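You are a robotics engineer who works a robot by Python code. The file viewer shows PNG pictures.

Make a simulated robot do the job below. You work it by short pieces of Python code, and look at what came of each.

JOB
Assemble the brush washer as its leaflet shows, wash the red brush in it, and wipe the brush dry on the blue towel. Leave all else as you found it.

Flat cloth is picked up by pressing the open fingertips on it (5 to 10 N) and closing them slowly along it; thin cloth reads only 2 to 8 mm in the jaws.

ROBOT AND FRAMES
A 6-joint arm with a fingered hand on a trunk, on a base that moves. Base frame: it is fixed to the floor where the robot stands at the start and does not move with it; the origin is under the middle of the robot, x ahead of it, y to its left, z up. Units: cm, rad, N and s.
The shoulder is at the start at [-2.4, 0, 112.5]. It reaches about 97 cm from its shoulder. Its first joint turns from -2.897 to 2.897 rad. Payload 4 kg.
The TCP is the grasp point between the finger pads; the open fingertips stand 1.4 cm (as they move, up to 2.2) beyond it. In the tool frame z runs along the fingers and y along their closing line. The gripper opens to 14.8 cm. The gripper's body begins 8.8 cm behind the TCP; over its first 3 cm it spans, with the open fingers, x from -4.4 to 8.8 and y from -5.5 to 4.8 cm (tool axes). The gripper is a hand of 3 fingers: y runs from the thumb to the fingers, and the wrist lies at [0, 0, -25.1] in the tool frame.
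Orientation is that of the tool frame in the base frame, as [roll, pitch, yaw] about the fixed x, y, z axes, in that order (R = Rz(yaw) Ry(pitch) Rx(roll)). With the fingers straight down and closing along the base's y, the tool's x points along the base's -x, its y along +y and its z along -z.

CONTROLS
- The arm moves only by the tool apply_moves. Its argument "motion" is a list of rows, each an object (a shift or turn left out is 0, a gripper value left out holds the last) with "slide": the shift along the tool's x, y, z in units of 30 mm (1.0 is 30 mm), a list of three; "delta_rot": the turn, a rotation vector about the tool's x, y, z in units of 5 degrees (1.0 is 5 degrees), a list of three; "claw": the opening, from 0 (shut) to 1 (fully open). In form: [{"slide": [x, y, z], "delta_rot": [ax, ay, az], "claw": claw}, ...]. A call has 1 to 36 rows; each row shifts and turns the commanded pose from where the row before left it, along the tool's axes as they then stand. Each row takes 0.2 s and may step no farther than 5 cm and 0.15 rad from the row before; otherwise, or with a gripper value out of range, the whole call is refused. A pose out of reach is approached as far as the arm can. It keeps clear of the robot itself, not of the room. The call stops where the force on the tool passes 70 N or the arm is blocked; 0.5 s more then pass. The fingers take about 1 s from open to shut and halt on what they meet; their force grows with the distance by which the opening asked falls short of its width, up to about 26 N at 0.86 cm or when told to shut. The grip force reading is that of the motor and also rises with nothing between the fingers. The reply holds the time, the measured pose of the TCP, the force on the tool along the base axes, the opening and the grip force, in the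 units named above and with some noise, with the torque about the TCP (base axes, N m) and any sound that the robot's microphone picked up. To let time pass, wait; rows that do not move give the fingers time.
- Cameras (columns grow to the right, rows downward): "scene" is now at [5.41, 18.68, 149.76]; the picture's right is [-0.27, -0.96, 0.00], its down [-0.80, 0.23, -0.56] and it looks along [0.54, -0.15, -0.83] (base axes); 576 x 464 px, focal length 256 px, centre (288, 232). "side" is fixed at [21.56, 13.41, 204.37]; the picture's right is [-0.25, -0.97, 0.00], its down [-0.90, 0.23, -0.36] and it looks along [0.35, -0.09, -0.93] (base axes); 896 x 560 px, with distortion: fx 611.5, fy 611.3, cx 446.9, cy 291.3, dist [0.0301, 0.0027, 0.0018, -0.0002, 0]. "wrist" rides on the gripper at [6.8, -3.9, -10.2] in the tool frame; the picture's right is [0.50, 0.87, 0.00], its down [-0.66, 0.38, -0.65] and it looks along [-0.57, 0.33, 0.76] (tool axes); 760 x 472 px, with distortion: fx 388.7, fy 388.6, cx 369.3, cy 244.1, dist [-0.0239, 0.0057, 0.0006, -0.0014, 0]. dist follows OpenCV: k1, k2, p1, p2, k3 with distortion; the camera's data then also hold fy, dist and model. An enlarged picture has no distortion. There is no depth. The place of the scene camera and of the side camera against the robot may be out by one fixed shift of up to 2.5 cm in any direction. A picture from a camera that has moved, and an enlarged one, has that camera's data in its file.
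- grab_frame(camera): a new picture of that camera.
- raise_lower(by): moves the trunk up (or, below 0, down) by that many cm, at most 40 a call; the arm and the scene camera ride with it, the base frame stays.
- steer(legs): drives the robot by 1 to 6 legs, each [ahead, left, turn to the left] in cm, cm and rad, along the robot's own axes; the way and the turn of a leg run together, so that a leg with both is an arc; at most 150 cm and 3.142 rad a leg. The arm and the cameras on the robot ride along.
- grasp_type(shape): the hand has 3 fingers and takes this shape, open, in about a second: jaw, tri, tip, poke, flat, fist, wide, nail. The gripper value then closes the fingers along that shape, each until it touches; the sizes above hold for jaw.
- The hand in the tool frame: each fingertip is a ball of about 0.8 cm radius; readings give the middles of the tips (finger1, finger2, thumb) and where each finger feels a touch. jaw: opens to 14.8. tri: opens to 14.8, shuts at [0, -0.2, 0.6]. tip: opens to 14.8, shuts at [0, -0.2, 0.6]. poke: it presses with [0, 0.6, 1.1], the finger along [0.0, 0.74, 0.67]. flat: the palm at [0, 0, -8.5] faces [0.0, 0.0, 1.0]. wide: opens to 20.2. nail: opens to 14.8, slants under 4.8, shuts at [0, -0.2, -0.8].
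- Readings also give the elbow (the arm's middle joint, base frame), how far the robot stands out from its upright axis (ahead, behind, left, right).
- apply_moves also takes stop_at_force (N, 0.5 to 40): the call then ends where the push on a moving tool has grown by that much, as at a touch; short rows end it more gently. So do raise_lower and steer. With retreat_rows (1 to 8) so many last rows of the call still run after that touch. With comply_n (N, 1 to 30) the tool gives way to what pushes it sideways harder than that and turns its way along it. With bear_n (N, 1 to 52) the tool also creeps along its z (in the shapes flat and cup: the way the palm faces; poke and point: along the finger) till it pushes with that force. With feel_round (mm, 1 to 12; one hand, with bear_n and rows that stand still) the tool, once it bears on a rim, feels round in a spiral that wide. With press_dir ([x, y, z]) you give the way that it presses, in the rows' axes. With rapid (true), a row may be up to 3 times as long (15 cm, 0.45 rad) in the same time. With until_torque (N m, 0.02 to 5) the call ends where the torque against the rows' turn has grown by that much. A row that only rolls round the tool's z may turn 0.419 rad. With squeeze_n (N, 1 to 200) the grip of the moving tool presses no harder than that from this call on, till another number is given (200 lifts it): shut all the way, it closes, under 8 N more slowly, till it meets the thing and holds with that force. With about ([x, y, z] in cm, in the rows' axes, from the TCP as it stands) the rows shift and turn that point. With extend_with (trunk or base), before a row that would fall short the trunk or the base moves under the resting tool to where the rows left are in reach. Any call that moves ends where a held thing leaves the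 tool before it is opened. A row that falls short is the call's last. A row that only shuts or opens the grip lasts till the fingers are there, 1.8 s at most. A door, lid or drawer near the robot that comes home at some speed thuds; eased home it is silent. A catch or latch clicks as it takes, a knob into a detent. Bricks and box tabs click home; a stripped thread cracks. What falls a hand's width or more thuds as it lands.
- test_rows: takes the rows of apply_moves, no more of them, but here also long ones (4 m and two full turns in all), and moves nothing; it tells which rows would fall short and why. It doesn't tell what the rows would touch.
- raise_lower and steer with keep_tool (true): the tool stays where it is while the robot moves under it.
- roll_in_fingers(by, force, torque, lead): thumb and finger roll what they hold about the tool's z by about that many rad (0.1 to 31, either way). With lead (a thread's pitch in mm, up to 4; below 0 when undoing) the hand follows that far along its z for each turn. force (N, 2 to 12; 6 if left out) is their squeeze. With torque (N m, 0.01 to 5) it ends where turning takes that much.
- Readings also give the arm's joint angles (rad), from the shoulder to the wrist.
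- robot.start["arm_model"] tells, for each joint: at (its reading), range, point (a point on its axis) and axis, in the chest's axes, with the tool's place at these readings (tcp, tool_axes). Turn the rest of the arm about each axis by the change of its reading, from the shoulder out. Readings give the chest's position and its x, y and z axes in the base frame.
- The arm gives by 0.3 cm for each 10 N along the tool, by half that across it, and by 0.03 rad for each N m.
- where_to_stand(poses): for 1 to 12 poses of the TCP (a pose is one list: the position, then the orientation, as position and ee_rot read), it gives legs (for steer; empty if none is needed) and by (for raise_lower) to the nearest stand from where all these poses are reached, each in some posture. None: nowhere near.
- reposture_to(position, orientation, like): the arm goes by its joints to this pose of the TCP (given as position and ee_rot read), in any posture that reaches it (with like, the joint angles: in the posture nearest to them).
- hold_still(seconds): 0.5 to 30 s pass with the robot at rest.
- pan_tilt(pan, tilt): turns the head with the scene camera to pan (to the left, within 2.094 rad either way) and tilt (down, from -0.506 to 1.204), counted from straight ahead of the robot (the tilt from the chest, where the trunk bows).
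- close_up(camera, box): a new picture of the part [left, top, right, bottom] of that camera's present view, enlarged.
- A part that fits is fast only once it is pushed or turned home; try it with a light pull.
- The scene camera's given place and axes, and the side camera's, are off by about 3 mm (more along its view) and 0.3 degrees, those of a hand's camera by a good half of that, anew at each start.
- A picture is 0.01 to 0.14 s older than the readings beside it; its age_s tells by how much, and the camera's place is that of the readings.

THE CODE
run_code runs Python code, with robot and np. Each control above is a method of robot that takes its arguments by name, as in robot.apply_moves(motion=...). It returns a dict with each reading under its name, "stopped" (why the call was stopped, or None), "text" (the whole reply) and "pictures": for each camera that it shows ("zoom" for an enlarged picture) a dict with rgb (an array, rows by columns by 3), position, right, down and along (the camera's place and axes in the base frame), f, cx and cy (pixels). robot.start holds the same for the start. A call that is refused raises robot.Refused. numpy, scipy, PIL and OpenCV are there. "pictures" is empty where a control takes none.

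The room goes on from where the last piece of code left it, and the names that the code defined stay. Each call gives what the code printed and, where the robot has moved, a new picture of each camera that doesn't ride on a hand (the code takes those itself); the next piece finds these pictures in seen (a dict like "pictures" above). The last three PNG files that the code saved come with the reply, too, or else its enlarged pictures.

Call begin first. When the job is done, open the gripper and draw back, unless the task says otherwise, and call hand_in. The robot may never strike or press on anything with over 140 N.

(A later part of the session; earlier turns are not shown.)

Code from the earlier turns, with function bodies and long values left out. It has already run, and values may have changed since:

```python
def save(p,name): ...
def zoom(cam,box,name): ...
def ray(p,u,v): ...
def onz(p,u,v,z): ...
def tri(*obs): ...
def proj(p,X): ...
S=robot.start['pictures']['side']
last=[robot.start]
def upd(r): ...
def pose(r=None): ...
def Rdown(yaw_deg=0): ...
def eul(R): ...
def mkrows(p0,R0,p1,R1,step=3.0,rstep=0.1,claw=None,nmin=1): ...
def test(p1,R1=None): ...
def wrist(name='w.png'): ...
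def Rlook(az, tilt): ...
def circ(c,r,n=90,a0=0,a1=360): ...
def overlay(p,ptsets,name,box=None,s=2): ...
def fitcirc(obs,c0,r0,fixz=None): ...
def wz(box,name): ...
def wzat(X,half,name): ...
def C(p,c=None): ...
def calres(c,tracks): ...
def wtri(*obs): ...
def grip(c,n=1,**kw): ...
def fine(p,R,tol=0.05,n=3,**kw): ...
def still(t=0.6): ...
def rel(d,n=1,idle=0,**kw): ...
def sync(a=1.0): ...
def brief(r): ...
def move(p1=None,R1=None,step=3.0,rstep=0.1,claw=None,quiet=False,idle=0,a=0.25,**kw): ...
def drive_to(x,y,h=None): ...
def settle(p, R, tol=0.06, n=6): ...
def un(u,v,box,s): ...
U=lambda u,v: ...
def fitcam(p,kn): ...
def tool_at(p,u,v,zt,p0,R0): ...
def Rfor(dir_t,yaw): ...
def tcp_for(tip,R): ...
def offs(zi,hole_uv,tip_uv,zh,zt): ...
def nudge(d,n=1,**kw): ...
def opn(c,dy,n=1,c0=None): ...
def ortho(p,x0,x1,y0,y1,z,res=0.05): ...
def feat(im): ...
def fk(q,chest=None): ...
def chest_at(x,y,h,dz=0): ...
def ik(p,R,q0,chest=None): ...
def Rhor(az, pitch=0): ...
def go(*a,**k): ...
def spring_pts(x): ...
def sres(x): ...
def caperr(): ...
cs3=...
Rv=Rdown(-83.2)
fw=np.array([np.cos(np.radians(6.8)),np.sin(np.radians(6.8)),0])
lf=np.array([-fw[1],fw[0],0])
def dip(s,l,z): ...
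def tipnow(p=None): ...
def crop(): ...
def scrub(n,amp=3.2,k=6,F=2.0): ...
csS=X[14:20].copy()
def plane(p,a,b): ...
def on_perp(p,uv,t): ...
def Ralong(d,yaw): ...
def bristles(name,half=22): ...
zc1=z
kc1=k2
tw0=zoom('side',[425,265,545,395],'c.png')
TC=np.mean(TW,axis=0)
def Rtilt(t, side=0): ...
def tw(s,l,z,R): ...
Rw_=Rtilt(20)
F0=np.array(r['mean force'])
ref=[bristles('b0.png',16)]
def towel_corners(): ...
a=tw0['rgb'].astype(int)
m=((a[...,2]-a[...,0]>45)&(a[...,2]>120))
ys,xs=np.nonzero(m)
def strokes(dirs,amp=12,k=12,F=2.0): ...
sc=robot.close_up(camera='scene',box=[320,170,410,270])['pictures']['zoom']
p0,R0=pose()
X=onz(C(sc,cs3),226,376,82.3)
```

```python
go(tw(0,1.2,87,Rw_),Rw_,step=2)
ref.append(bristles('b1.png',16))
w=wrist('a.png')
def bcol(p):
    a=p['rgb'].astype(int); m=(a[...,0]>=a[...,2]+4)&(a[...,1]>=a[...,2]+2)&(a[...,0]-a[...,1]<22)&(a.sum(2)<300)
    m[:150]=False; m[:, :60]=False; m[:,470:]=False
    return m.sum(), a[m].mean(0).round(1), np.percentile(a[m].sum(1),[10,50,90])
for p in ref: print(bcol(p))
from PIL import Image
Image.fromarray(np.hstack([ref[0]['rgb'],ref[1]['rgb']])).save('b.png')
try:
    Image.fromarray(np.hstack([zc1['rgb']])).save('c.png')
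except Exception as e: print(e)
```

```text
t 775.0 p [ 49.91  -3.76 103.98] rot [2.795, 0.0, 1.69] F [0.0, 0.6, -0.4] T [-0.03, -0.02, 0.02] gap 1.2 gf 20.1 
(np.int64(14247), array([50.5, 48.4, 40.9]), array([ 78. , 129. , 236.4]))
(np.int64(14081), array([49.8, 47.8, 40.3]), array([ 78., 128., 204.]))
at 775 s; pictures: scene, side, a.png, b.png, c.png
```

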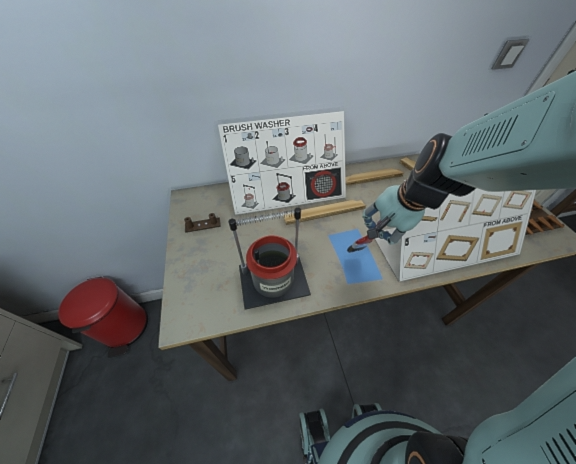

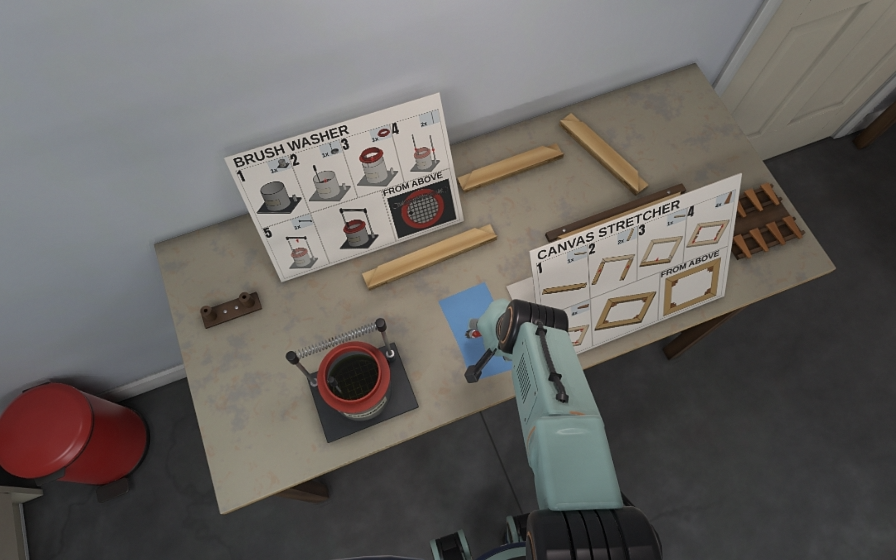

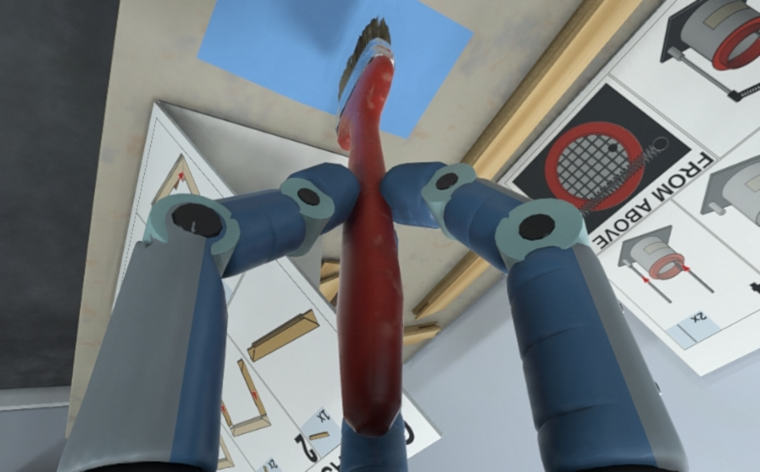

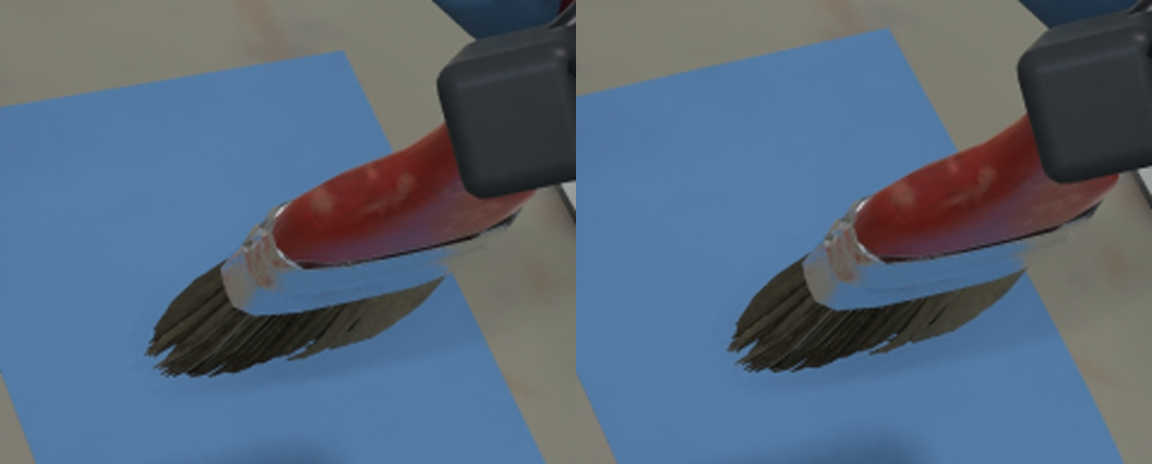

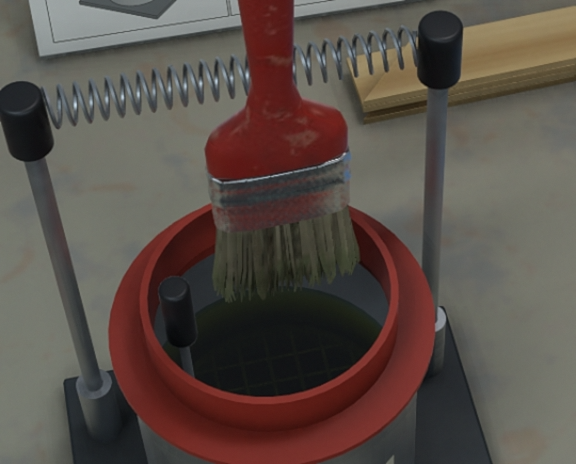

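```python
for (u,v) in [(282,279),(464,221)]: print(onz(C(S,csS),u,v,82.1))
for (u,v) in [(227,157),(440,94)]: print(onz(C(S,csS),u,v,108.7))
def stroke(R,d,l=1.0,F=2.0,zt=82.3,amp=12):
    go(tw(-d*amp/2,l,zt+2.5,R),R,step=2.5,quiet=True)
    go(tw(-d*amp/2,l,zt+0.4,R),R,step=1.0,quiet=True)
    p0,R0=pose(); pd=(R0.T@np.array([0,0,-1.0])).tolist()
    r=upd(robot.apply_moves(motion=[{}]*3,bear_n=F,press_dir=pd)); sync(); brief(r)
    strokes([d],amp=amp,F=F)
    go(pose()[0]+[0,0,2.5],step=1.0,quiet=True)
for l in (1.0,0.5,1.0):
    stroke(Rw_,-1,l)
    print(towel_corners()[1])
go(tw(0,1.2,87,Rw_),Rw_,step=2)
ref.append(bristles('b1.png',16)); print(bcol(ref[-1]))
zoom('side',[425,265,545,395],'c.png')
```

```text
[78.06 34.06 82.1 ]
[81.8  -7.54 82.1 ]
[ 92.03  35.12 108.7 ]
[ 96.01  -5.88 108.7 ]
t 777.8 p [55.89 -3.24 99.86] rot [2.793, -0.002, 1.689] F [0.21, 0.04, -0.99] T [-0.03, -0.01, -0.04] gap 1.26 gf 20.1 
t 780.6 p [43.84 -4.72 99.02] rot [2.788, -0.002, 1.689] F [0.2, -0.1, 0.6] T [-0.01, -0.06, 0.03] gap 1.26 gf 19.3 
    [[0.99, 0.39, 0.48], [-0.97, 0.21, 0.54], [-0.07, -1.51, 0.41]]
[(261, 188), (463, 106), (400, 537)]
t 784.9 p [56.19 -3.75 99.65] rot [2.795, -0.002, 1.689] F [-0.23, 0.51, -0.37] T [0.05, 0.02, 0.0] gap 1.27 gf 19.1 
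t 787.8 p [44.1  -5.05 99.16] rot [2.79, -0.001, 1.689] F [-0.5, 0.0, 2.9] T [0.0, -0.02, 0.01] gap 1.27 gf 20.2 
    [[0.99, 0.39, 0.48], [-0.97, 0.21, 0.54], [-0.07, -1.51, 0.41]]
[(268, 221), (468, 132), (417, 562)]
t 792.1 p [55.86 -3.42 99.72] rot [2.792, -0.002, 1.688] F [-0.21, -0.05, -0.8] T [0.0, 0.0, -0.01] gap 1.26 gf 20.2 
t 794.9 p [43.88 -4.87 99.24] rot [2.789, -0.002, 1.691] F [0.2, 1.2, -0.3] T [0.03, -0.08, -0.01] gap 1.26 gf 19.8 
    [[1.12, 0.41, 0.52], [-1.05, 0.38, 0.44], [-0.07, -1.37, 0.52]]
[(322, 338), (527, 252), (424, 562)]
t 797.2 p [ 49.94  -3.67 104.15] rot [2.793, -0.002, 1.689] F [-0.5, -0.7, -1.1] T [0.03, 0.04, 0.01] gap 1.26 gf 20.0 
(np.int64(16330), array([52.9, 50.9, 43.1]), array([ 79., 135., 262.]))
at 797 s; pictures: scene, side, b1.png, c.png
```

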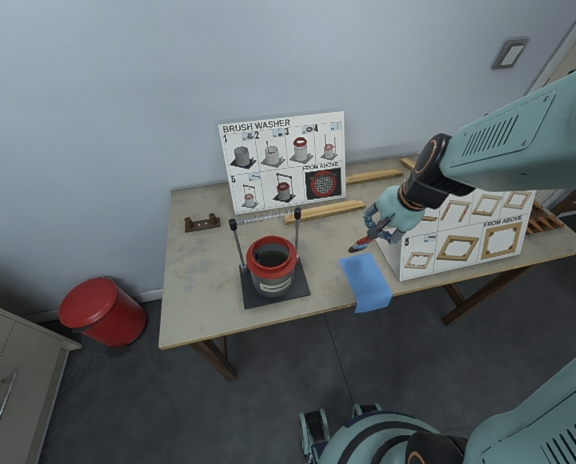

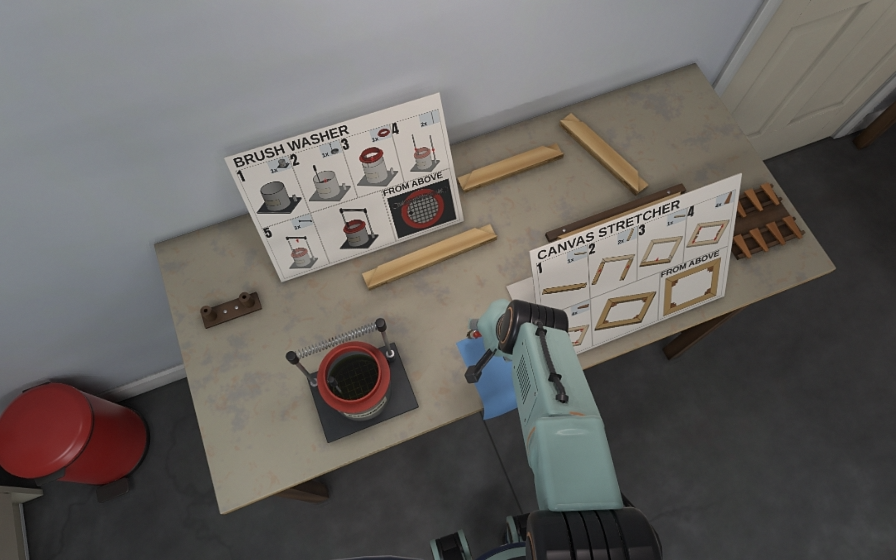

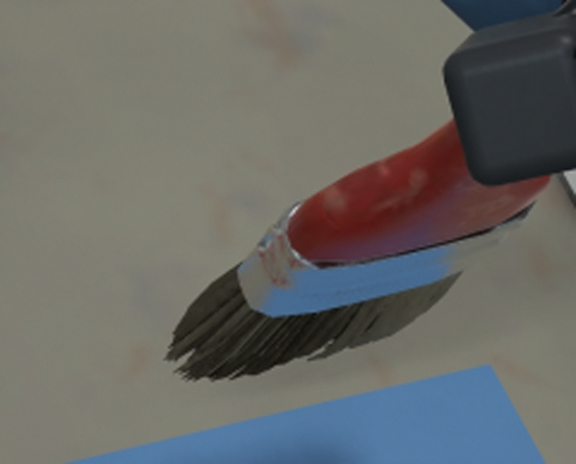

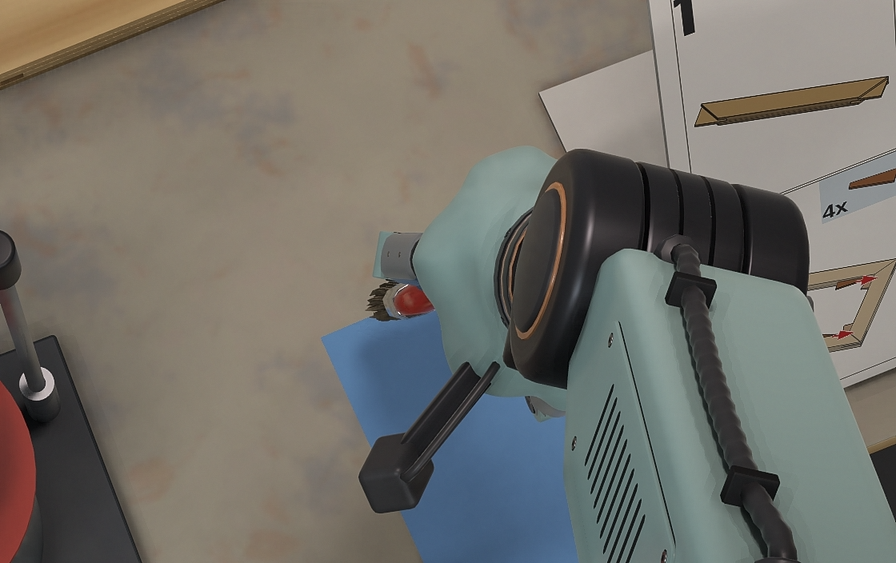

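```python
go(pose()[0]+[8,4,4],step=2)
zs=zoom('side',[430,310,570,440],'a.png')
zc=zoom('scene',[320,235,420,325],'b.png')
w=wrist('c.png')
```

```text
t 798.7 p [ 58.02   0.49 107.9 ] rot [2.795, -0.002, 1.689] F [0.0, -0.3, -0.3] T [0.0, 0.03, -0.03] gap 1.25 gf 20.2
at 799 s; pictures: scene, side, a.png, b.png, c.png
```

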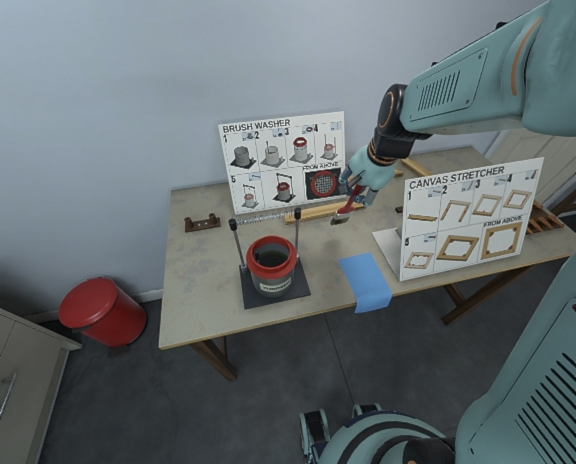

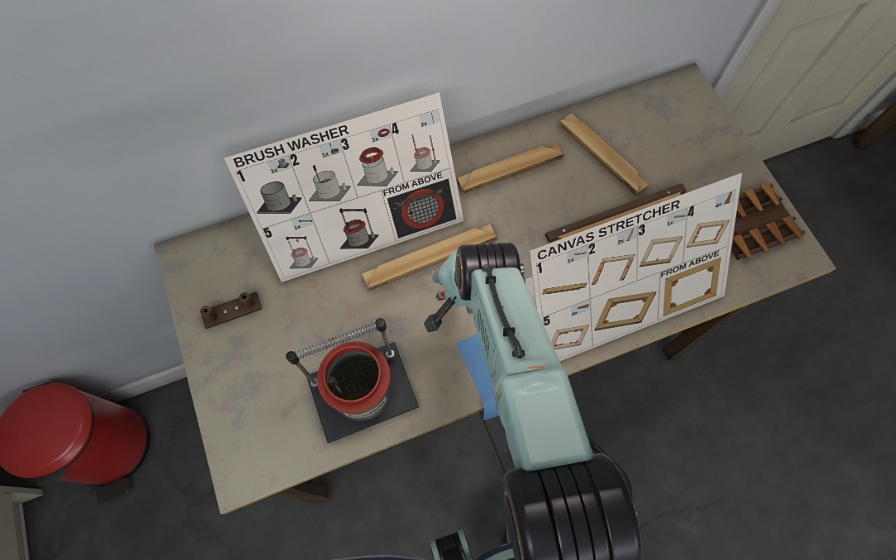

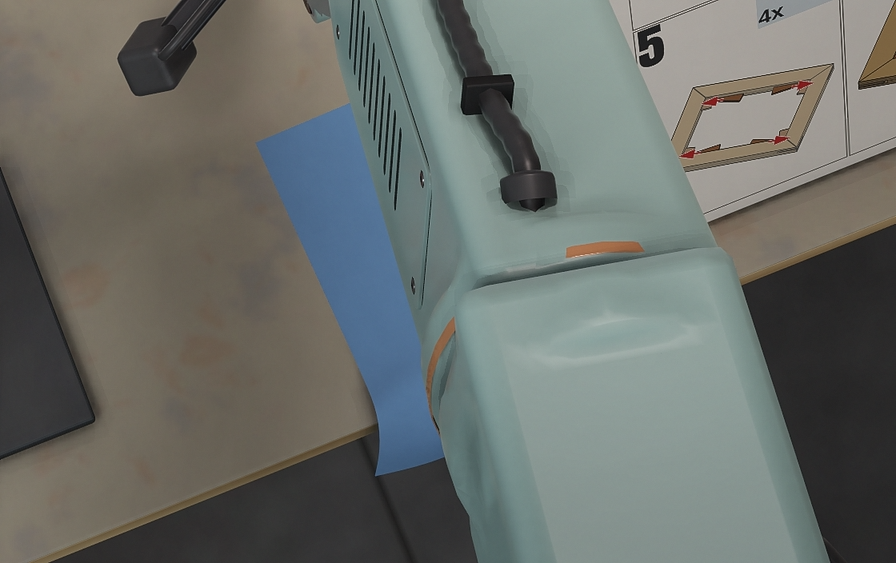

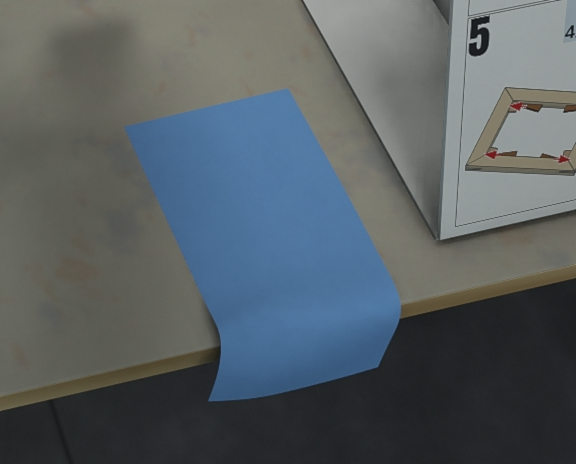

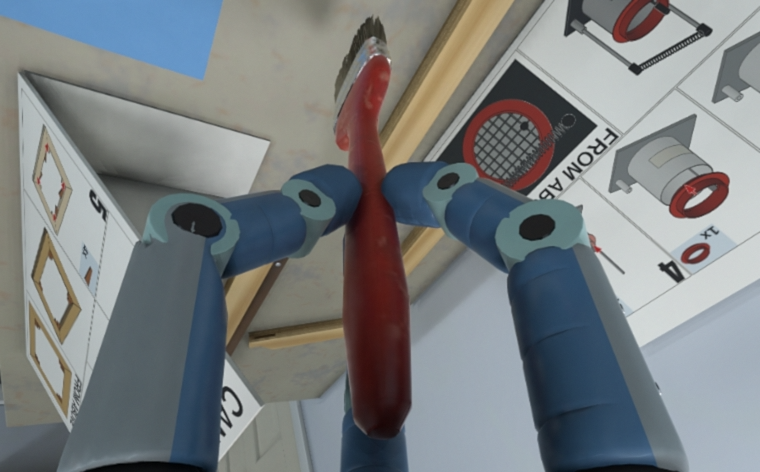

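```python
def tcorn(show=None):
    p=robot.close_up(camera='scene',box=[310,215,430,325])['pictures']['zoom']
    if show: save(p,show)
    a=p['rgb'].astype(int); m=((a[...,2]-a[...,0]>45)&(a[...,2]>115)&(a[...,2]-a[...,1]>25)).astype(np.uint8)
    import cv2
    m=cv2.morphologyEx(m,cv2.MORPH_OPEN,np.ones((3,3),np.uint8))
    n,lab,st,_=cv2.connectedComponentsWithStats(m); k=1+np.argmax(st[1:,4]); ys,xs=np.nonzero(lab==k)
    q=C(p,cs3); P=np.array([onz(q,u,v,82.2) for u,v in zip(xs[::7],ys[::7])])-TC
    s=P@fw; l=P@lf
    out=[]
    for a_,b_ in ((1,1),(1,-1),(-1,-1),(-1,1)):
        i=np.argmax(a_*s+b_*l); out.append((round(float(s[i]),1),round(float(l[i]),1)))
    return out
print(TC); print(tcorn())
Rb_=Rtilt(-20)
for s in (-11,-1,5): print(test(tw(s,0.8,82.3,Rb_),Rb_))
```

```text
[56.22 -4.3   0.  ]
[(-1.0, 5.6), (-0.4, -4.7), (-16.2, -4.6), (-18.0, 7.1)]
every row is in reach
fingertips at the last pose, as now bent (base frame): [[51.5, -3.1, 98.9], [51.8, -5.2, 99.0], [50.0, -4.4, 99.6]]
{'stopped': None, 'text': 'every row is in reach\nfingertips at the last pose, as now bent (base frame): [[51.5, -3.1, 98.9], [51.8, -5.2, 99.0], [50.0, -4.4, 99.6]]', 'every row is in reach': '', 'fingertips at the last pose, as now bent (base frame)': [[51.5, -3.1, 98.9], [51.8, -5.2, 99.0], [50.0, -4.4, 99.6]], 'pictures': {}}
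every row is in reach
fingertips at the last pose, as now bent (base frame): [[61.5, -1.9, 98.9], [61.8, -4.0, 99.0], [60.0, -3.2, 99.6]]
{'stopped': None, 'text': 'every row is in reach\nfingertips at the last pose, as now bent (base frame): [[61.5, -1.9, 98.9], [61.8, -4.0, 99.0], [60.0, -3.2, 99.6]]', 'every row is in reach': '', 'fingertips at the last pose, as now bent (base frame)': [[61.5, -1.9, 98.9], [61.8, -4.0, 99.0], [60.0, -3.2, 99.6]], 'pictures': {}}
every row is in reach
fingertips at the last pose, as now bent (base frame): [[67.4, -1.2, 98.9], [67.7, -3.3, 99.0], [65.9, -2.5, 99.6]]
{'stopped': None, 'text': 'every row is in reach\nfingertips at the last pose, as now bent (base frame): [[67.4, -1.2, 98.9], [67.7, -3.3, 99.0], [65.9, -2.5, 99.6]]', 'every row is in reach': '', 'fingertips at the last pose, as now bent (base frame)': [[67.4, -1.2, 98.9], [67.7, -3.3, 99.0], [65.9, -2.5, 99.6]], 'pictures': {}}
at 799 s; pictures: scene, side, 837_zoom.png
```

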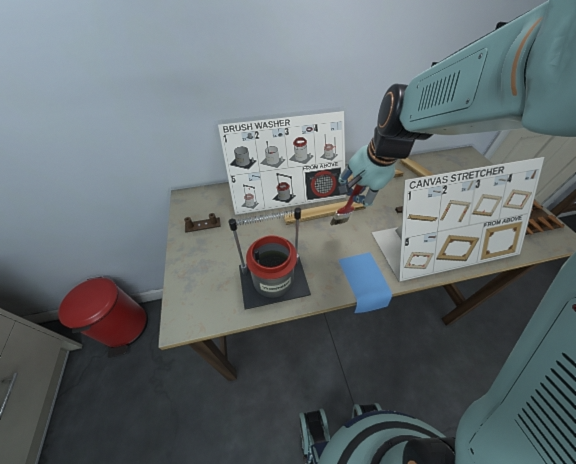

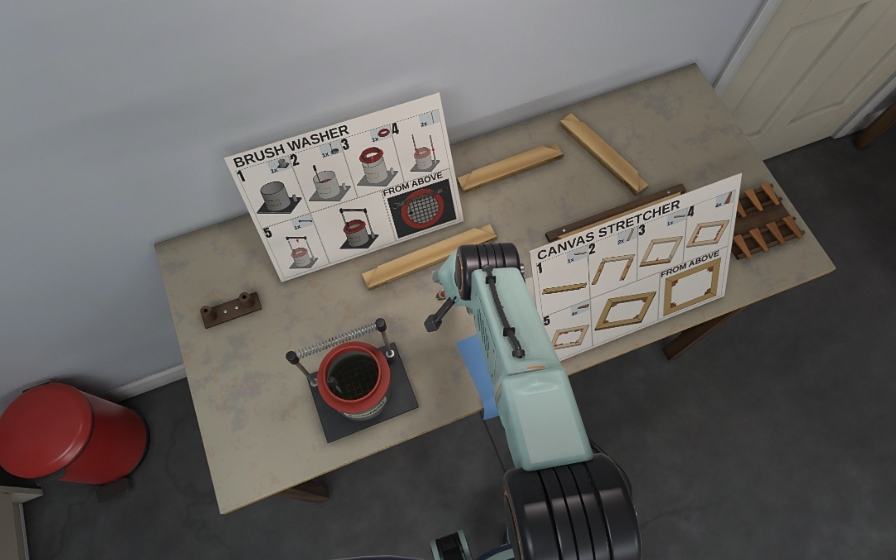

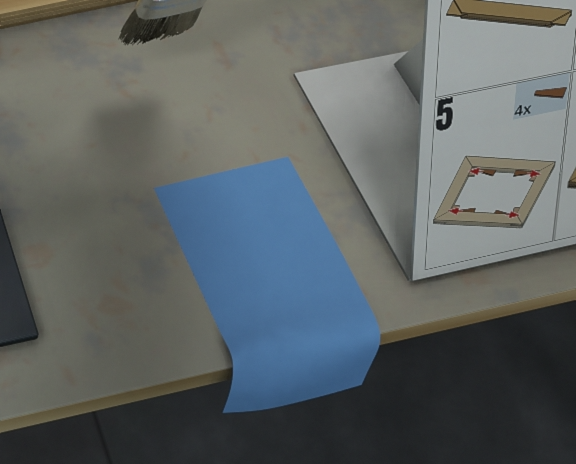

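```python
go(tw(-4,0.6,88,Rv),Rv,step=2,rstep=0.06,quiet=True)
go(tw(-9,0.6,85,Rb_),Rb_,step=2,rstep=0.06)
go(tw(-9,0.6,82.9,Rb_),Rb_,step=1)
p0,R0=pose(); pd=(R0.T@np.array([0,0,-1.0])).tolist()
r=upd(robot.apply_moves(motion=[{}]*5,bear_n=2.0,press_dir=pd)); sync(); brief(r)
print(tcorn())
for i in range(2):
    strokes([1],amp=3,k=3,F=2.0); print(tcorn('a.png'))
```

```text
t 802.0 p [ 53.57  -4.02 102.17] rot [-2.787, -0.001, 1.691] F [-0.2, -0.6, -0.8] T [0.0, 0.0, -0.05] gap 1.25 gf 20.1 
t 802.9 p [ 53.49  -4.03 100.08] rot [-2.787, -0.001, 1.691] F [-0.6, 0.6, 0.2] T [-0.02, -0.01, 0.02] gap 1.25 gf 19.8 
t 804.0 p [53.54 -4.02 99.79] rot [-2.79, -0.001, 1.691] F [-0.08, 0.12, -0.66] T [0.0, 0.02, 0.0] gap 1.25 gf 19.7 
[(-0.9, 5.6), (-5.2, -5.2), (-16.5, -4.3), (-17.9, 7.0)]
t 805.0 p [56.64 -3.7  99.49] rot [-2.789, 0.0, 1.692] F [-0.9, -0.2, -1.3] T [-0.01, -0.01, 0.01] gap 1.24 gf 19.8 
    [[1.01, 0.53, 0.52], [-1.05, 0.38, 0.44], [-0.07, -1.37, 0.52]]
[(-0.9, 5.6), (-1.9, -5.1), (-17.1, -3.6), (-18.0, 7.1)]
t 806.1 p [59.53 -3.4  99.34] rot [-2.793, 0.001, 1.691] F [-0.1, 1.0, -1.1] T [0.0, -0.01, -0.04] gap 1.24 gf 19.8 
    [[1.01, 0.53, 0.52], [-1.04, 0.36, 0.58], [-0.07, -1.37, 0.52]]
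[(-0.9, 5.6), (-0.4, -4.8), (-16.1, -4.6), (-18.0, 7.1)]
at 806 s; pictures: scene, side, a.png
```

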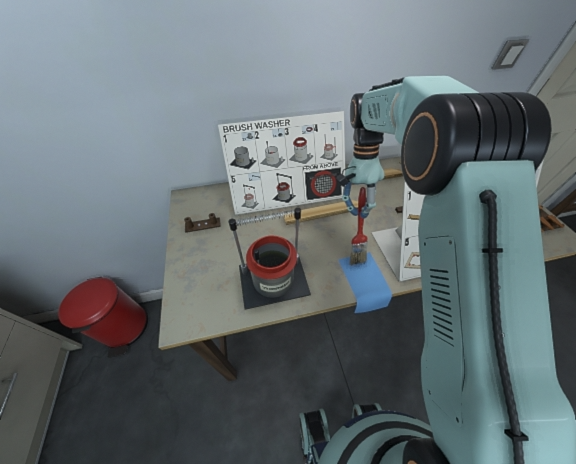

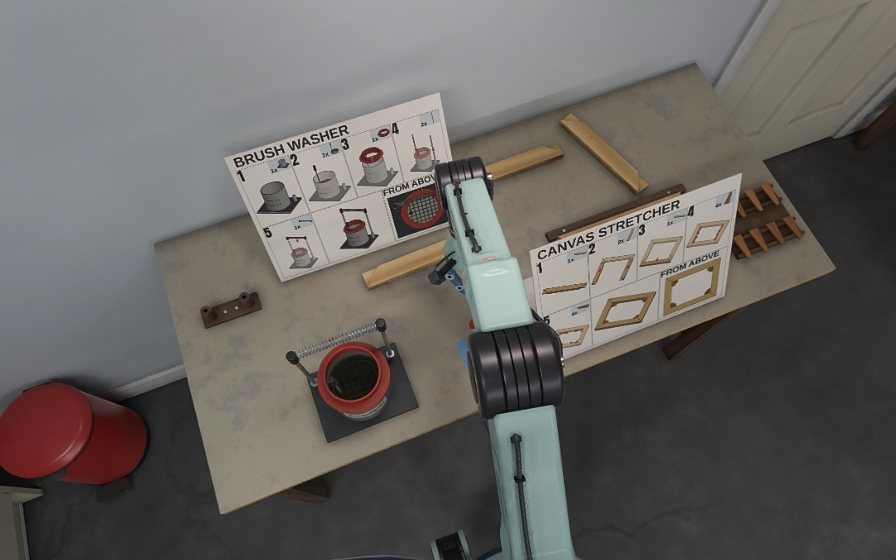

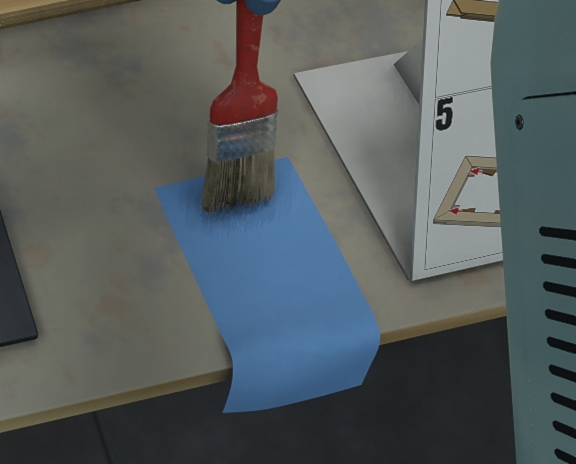

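```python
go(tw(-3,0.6,83,Rb_),Rb_,step=1,quiet=True)
go(tw(-9,0.6,83,Rb_),Rb_,step=2,quiet=True)
go(tw(-9,0.6,82.15,Rb_),Rb_,step=0.5,quiet=True)
def fz(t=0.6):
    r=still(t); return np.array(r['mean force'])-F0
def touchdown(Ft=1.0,d=0.1,nmax=10):
    for i in range(nmax):
        f=fz(); print('  z',pose()[0][2],'F',f.round(2))
        if f[2]>Ft: return True
        rel([0,0,-d]); sync()
    return False
touchdown(1.0)
def slide(d,amp,k):
    p0,R0=pose(); r=upd(robot.apply_moves(motion=[{'slide':(R0.T@(fw*d*amp/k)/3).tolist()}]*k)); sync(); f=fz(); print('  p',pose()[0],'F',f.round(2),r['stopped'],r['fingertips'])
for i in range(2):
    slide(1,3,4); print(tcorn('a.png'))
```

```text
z 99.45 F [ 0.32 -0.01  0.2 ]
  z 99.33 F [-0.02  0.17  0.38]
  z 99.31 F [0.02 0.2  0.02]
  z 99.22 F [-0.01  0.24 -0.03]
  z 99.0 F [-0.03  0.2   0.1 ]
  z 99.0 F [-0.09  0.09  0.4 ]
  z 99.0 F [0.33 0.09 2.22]
  p [56.28 -3.75 98.96] F [-0.26  0.12  2.02] None [[1.02, 0.48, 0.44], [-1.0, 0.48, 0.55], [-0.07, -1.37, 0.52]]
[(-0.8, 5.6), (-2.0, -5.0), (-18.3, -2.7), (-18.2, 7.1)]
  p [59.24 -3.19 98.93] F [0.14 0.25 0.94] None [[1.02, 0.48, 0.44], [-1.0, 0.48, 0.55], [-0.07, -1.37, 0.52]]
[(-0.4, 5.7), (-0.1, -5.2), (-18.9, -3.2), (-18.2, 6.8)]
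at 819 s; pictures: scene, side, a.png
```

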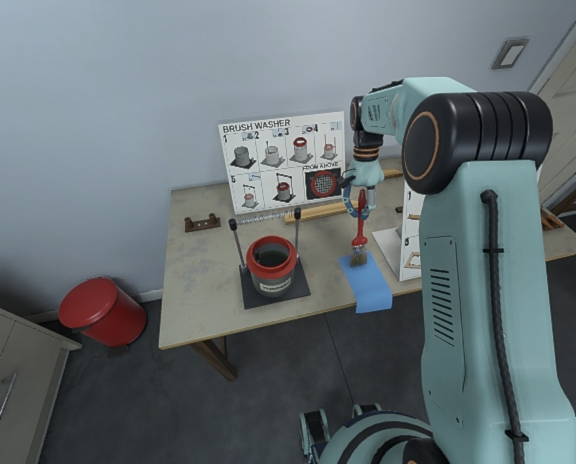

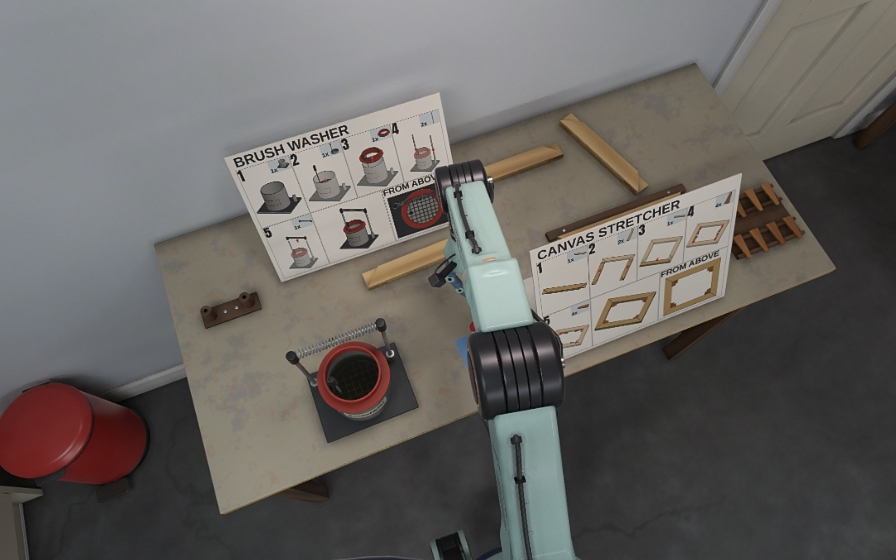

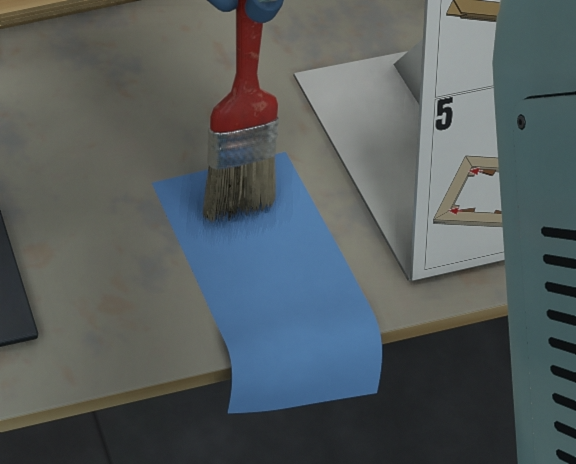

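```python
def away(s0,s1,l,z=81.75):
    go(pose()[0]+[0,0,2],step=1,quiet=True)
    go(tw(s0,l,83.5,Rb_),Rb_,step=2.5,quiet=True)
    go(tw(s0,l,z,Rb_),Rb_,step=0.5,quiet=True)
    touchdown(1.3,nmax=4)
    slide(1,s1-s0,int(s1-s0))
    c=tcorn('a.png'); print(c); return c
c=tcorn()
for i in range(3):
    far=c[0][0]
    c=away(max(far-10.5,-11),far-2.0,0.4)
    if abs(c[0][0]-far)>2 or abs(c[0][1]-5.6)>1.5 or last[0]['finger_gap']>1.45: break
```

```text
z 98.9 F [0.61 0.5  2.15]
  p [59.84 -3.43 98.99] F [ 0.07 -0.26  0.79] None [[0.97, 0.41, 0.49], [-1.0, 0.48, 0.55], [-0.07, -1.37, 0.52]]
[(1.2, 6.0), (0.5, -4.6), (-17.7, -4.8), (-17.3, 5.7)]
  z 99.08 F [0.81 0.42 3.09]
  p [61.76 -3.44 98.98] F [0.5  0.36 1.48] None [[0.97, 0.41, 0.49], [-1.0, 0.48, 0.55], [-0.07, -1.37, 0.52]]
[(2.4, 6.2), (2.6, -4.6), (-16.1, -5.4), (-16.0, 5.3)]
  z 99.07 F [0.74 0.64 3.57]
  p [62.79 -3.02 99.06] F [-0.57  0.39  0.36] None [[0.97, 0.41, 0.49], [-1.0, 0.48, 0.55], [-0.07, -1.37, 0.52]]
[(5.0, 6.0), (4.4, -4.6), (-13.9, -5.3), (-13.5, 5.4)]
at 839 s; pictures: scene, side, a.png
```

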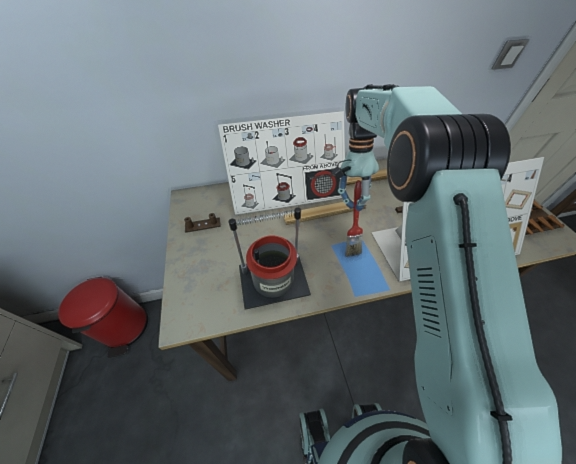

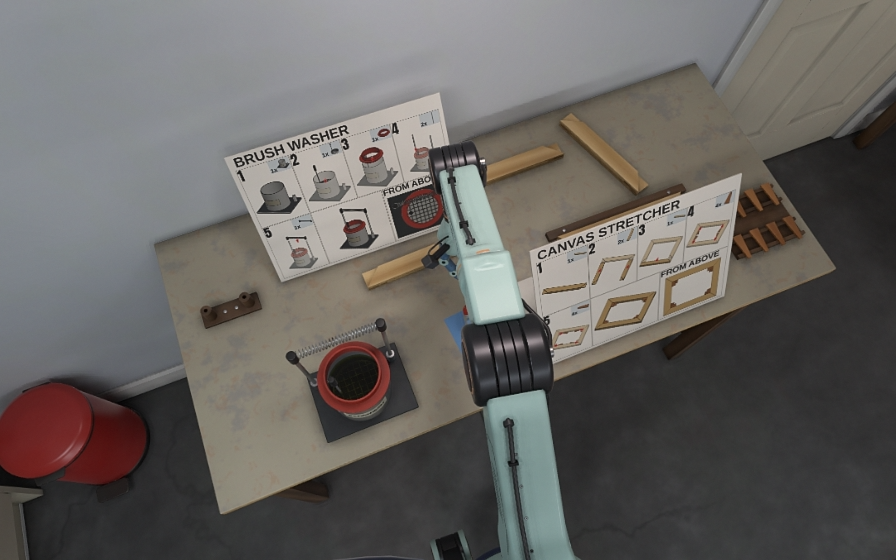

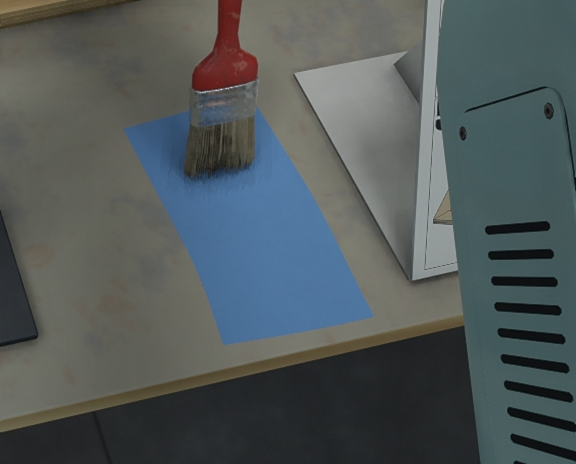

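```python
for i in range(2):
    far=c[0][0]; ctr=np.mean([q[0] for q in c])
    if ctr>-1.0: break
    c=away(far-9,far-2.0,0.2)
    print('centre',np.mean(c,0))
    if abs(c[0][1]-5.6)>1.5 or last[0]['finger_gap']>1.45: break
```

```text
z 98.97 F [0.86 0.12 2.44]
  p [65.41 -2.94 99.  ] F [0.21 0.34 1.42] None [[0.97, 0.41, 0.49], [-1.0, 0.48, 0.55], [-0.07, -1.37, 0.52]]
[(5.8, 5.9), (6.3, -4.7), (-12.9, -5.3), (-12.6, 5.3)]
centre [-3.35  0.3 ]
  z 98.96 F [0.64 0.53 2.18]
  p [66.15 -2.93 98.83] F [0.89 0.28 2.11] None [[0.97, 0.41, 0.49], [-1.0, 0.48, 0.55], [-0.07, -1.37, 0.52]]
[(6.4, 6.0), (6.7, -4.7), (-12.1, -5.5), (-11.8, 5.1)]
centre [-2.7   0.22]
at 851 s; pictures: scene, side, a.png
```

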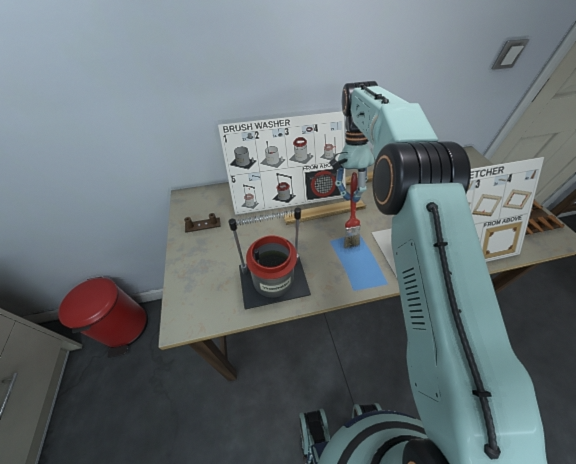

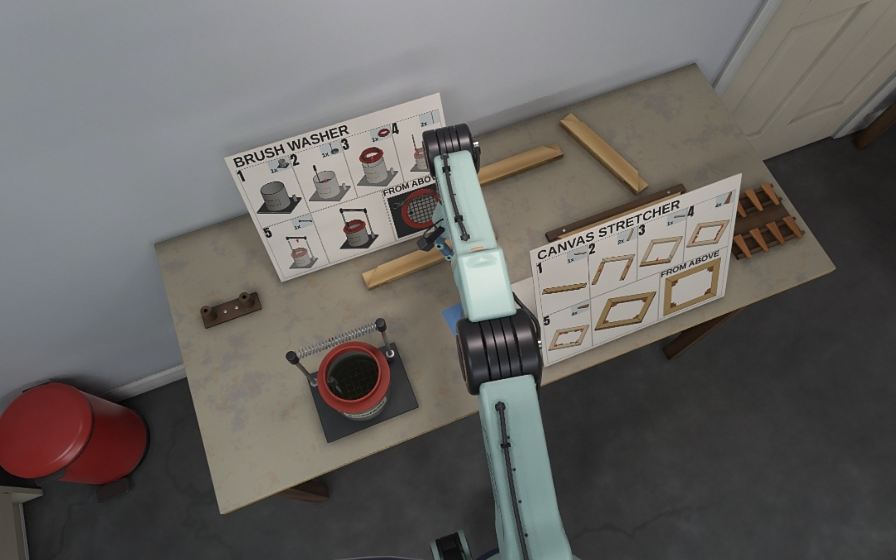

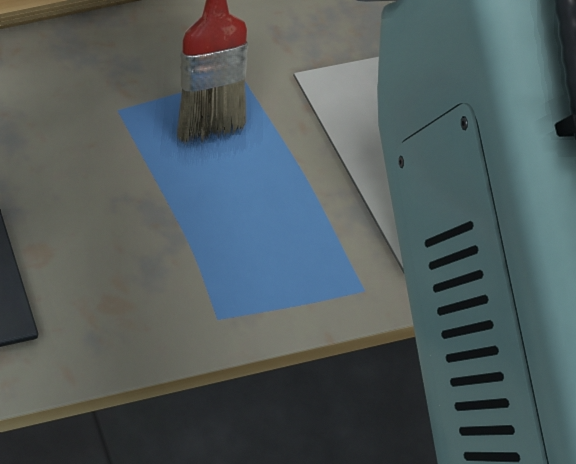

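```python
for i in range(3):
    far=c[0][0]; ctr=np.mean([q[0] for q in c])
    if ctr>-0.9: break
    s1=min(far-2.0,5.5)
    c=away(s1-7,s1,0.0)
    print('centre',np.mean(c,0))
    if abs(c[0][1]-5.6)>1.5 or last[0]['finger_gap']>1.45: break
go(pose()[0]+[0,0,3],step=1,quiet=True)
go(tw(0,1.2,88,Rv),Rv,step=2,rstep=0.06,quiet=True)
go(tw(0,1.2,87,Rw_),Rw_,step=2,rstep=0.06)
ref.append(bristles('b1.png',16)); print(bcol(ref[-1]))
print(tcorn('a.png'))
```

```text
z 99.12 F [0.23 0.23 0.3 ]
  z 99.12 F [-0.23  0.36  0.33]
  z 99.06 F [0.77 0.21 1.98]
  p [66.94 -3.2  98.8 ] F [ 0.7  -0.2   2.96] None [[0.97, 0.41, 0.49], [-1.0, 0.48, 0.55], [-0.07, -1.37, 0.52]]
[(7.2, 6.1), (6.6, -4.7), (-11.1, -5.8), (-11.1, 4.8)]
centre [-2.1  0.1]
  z 98.99 F [0.21 0.18 1.72]
  p [67.52 -2.85 98.96] F [0.08 0.13 0.14] None [[0.97, 0.41, 0.49], [-1.0, 0.48, 0.55], [-0.07, -1.37, 0.52]]
[(11.4, 5.8), (9.4, -5.1), (-7.2, -5.4), (-6.6, 5.3)]
centre [1.75 0.15]
t 869.9 p [ 49.95  -3.83 104.21] rot [2.79, 0.004, 1.689] F [-0.3, 0.1, -0.4] T [0.03, -0.02, -0.02] gap 1.3 gf 20.2 
(np.int64(14509), array([50. , 48. , 40.5]), array([ 78., 129., 204.]))
[(11.7, 5.8), (12.3, -5.0), (-7.2, -5.4), (-6.8, 5.0)]
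at 870 s; pictures: scene, side, b1.png, a.png
```

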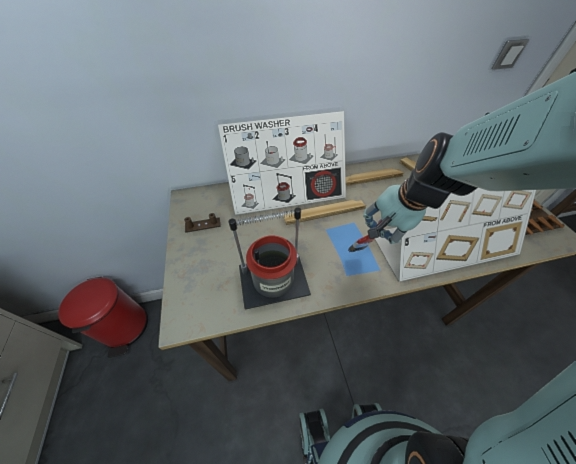

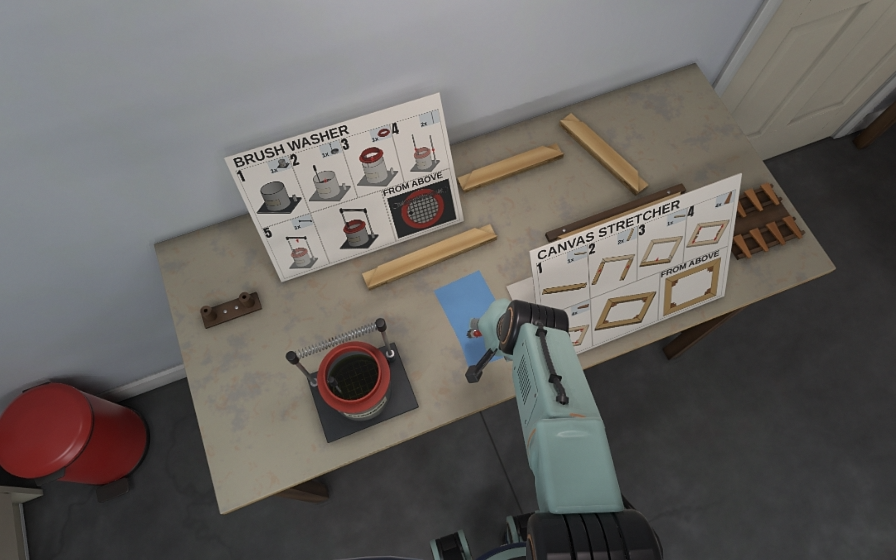

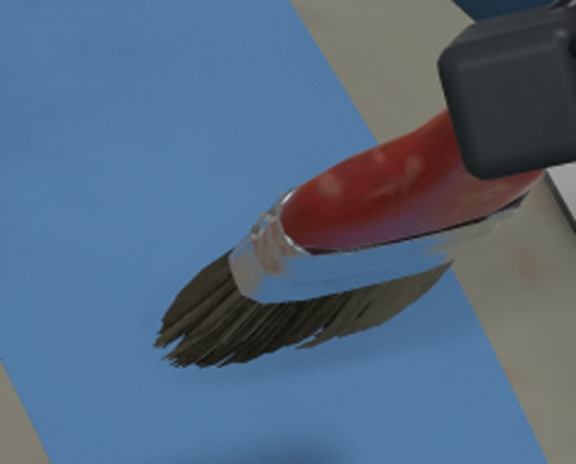

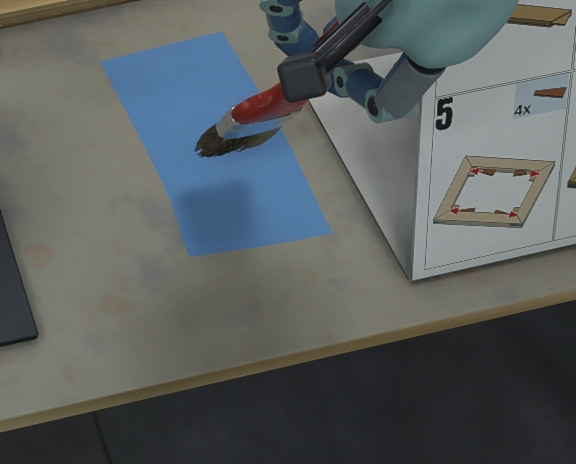

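```python
for n in ('zc1','kc1'):
    p=globals()[n]
    if isinstance(p,dict): print(n,{k:(np.round(v,3).tolist() if k!='rgb' and not isinstance(v,str) else None) for k,v in p.items()})
    else: print(n,type(p),getattr(p,'shape',None))
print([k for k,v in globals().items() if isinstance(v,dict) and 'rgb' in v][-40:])
k=kc1['rgb'] if isinstance(kc1,dict) else np.asarray(kc1)
Image.fromarray(k).save('a.png')
import os,glob
print(sorted(glob.glob('*.png'),key=os.path.getmtime)[-60:])
```

```text
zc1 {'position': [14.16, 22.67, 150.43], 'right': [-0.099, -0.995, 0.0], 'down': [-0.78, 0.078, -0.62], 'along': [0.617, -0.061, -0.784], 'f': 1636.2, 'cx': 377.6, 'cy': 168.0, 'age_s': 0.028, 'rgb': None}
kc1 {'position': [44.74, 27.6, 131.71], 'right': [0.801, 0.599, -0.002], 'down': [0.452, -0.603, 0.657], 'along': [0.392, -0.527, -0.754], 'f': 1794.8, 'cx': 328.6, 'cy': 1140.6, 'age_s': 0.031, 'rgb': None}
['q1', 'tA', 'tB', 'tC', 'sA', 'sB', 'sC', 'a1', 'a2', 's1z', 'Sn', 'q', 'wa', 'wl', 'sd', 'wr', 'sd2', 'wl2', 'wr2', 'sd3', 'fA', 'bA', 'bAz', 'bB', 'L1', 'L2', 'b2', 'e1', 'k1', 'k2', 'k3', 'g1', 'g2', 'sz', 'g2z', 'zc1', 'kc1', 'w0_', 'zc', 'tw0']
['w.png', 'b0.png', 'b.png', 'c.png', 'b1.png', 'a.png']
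at 870 s; pictures: a.png
```

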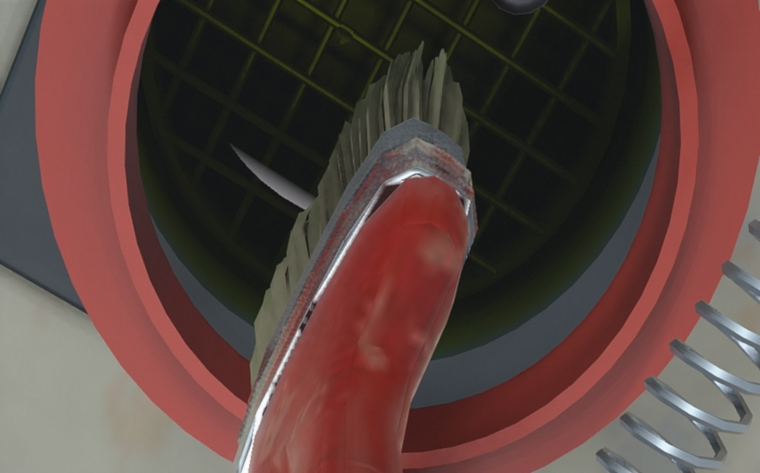

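```python
pk=np.array(kc1['position'])-Rv@np.array([6.8,-3.9,-10.2]); print(pk)
go(tw(-6,1.2,92,Rv),Rv,step=3,rstep=0.08,quiet=True)
go([46,0,127],Rv,step=3,quiet=True)
go([pk[0]-1,pk[1],127],Rv,step=3,quiet=True)
go(pk,Rv,step=2)
def boxof(z,base):
    k=z['f']/base['f']; H,W=z['rgb'].shape[:2]
    l=base['cx']-z['cx']/k; t=base['cy']-z['cy']/k
    return [int(round(x)) for x in (l,t,l+W/k,t+H/k)]
sc=robot.grab_frame(camera='scene')['pictures']['scene']; wv=robot.grab_frame(camera='wrist')['pictures']['wrist']
print(sc['position'],boxof(zc1,sc),boxof(kc1,wv))
z2=robot.close_up(camera='scene',box=boxof(zc1,sc))['pictures']['zoom']
bk=boxof(kc1,wv); bk[1]=max(bk[1],0)
k2_=robot.close_up(camera='wrist',box=bk)['pictures']['zoom']
Image.fromarray(np.hstack([zc1['rgb'],z2['rgb']])).save('a.png')
Image.fromarray(np.hstack([kc1['rgb'],k2_['rgb']])).save('b.png')
```

```text
[ 49.42  21.31 121.51]
t 876.0 p [ 49.21  21.19 121.44] rot [-3.138, -0.002, 1.694] F [-1.1, 0.4, -0.4] T [0.0, -0.01, -0.01] gap 1.3 gf 19.7 
[ 14.17  22.67 150.43] [229, 206, 319, 278] [298, -3, 463, 100]
at 876 s; pictures: scene, side, a.png, b.png
```

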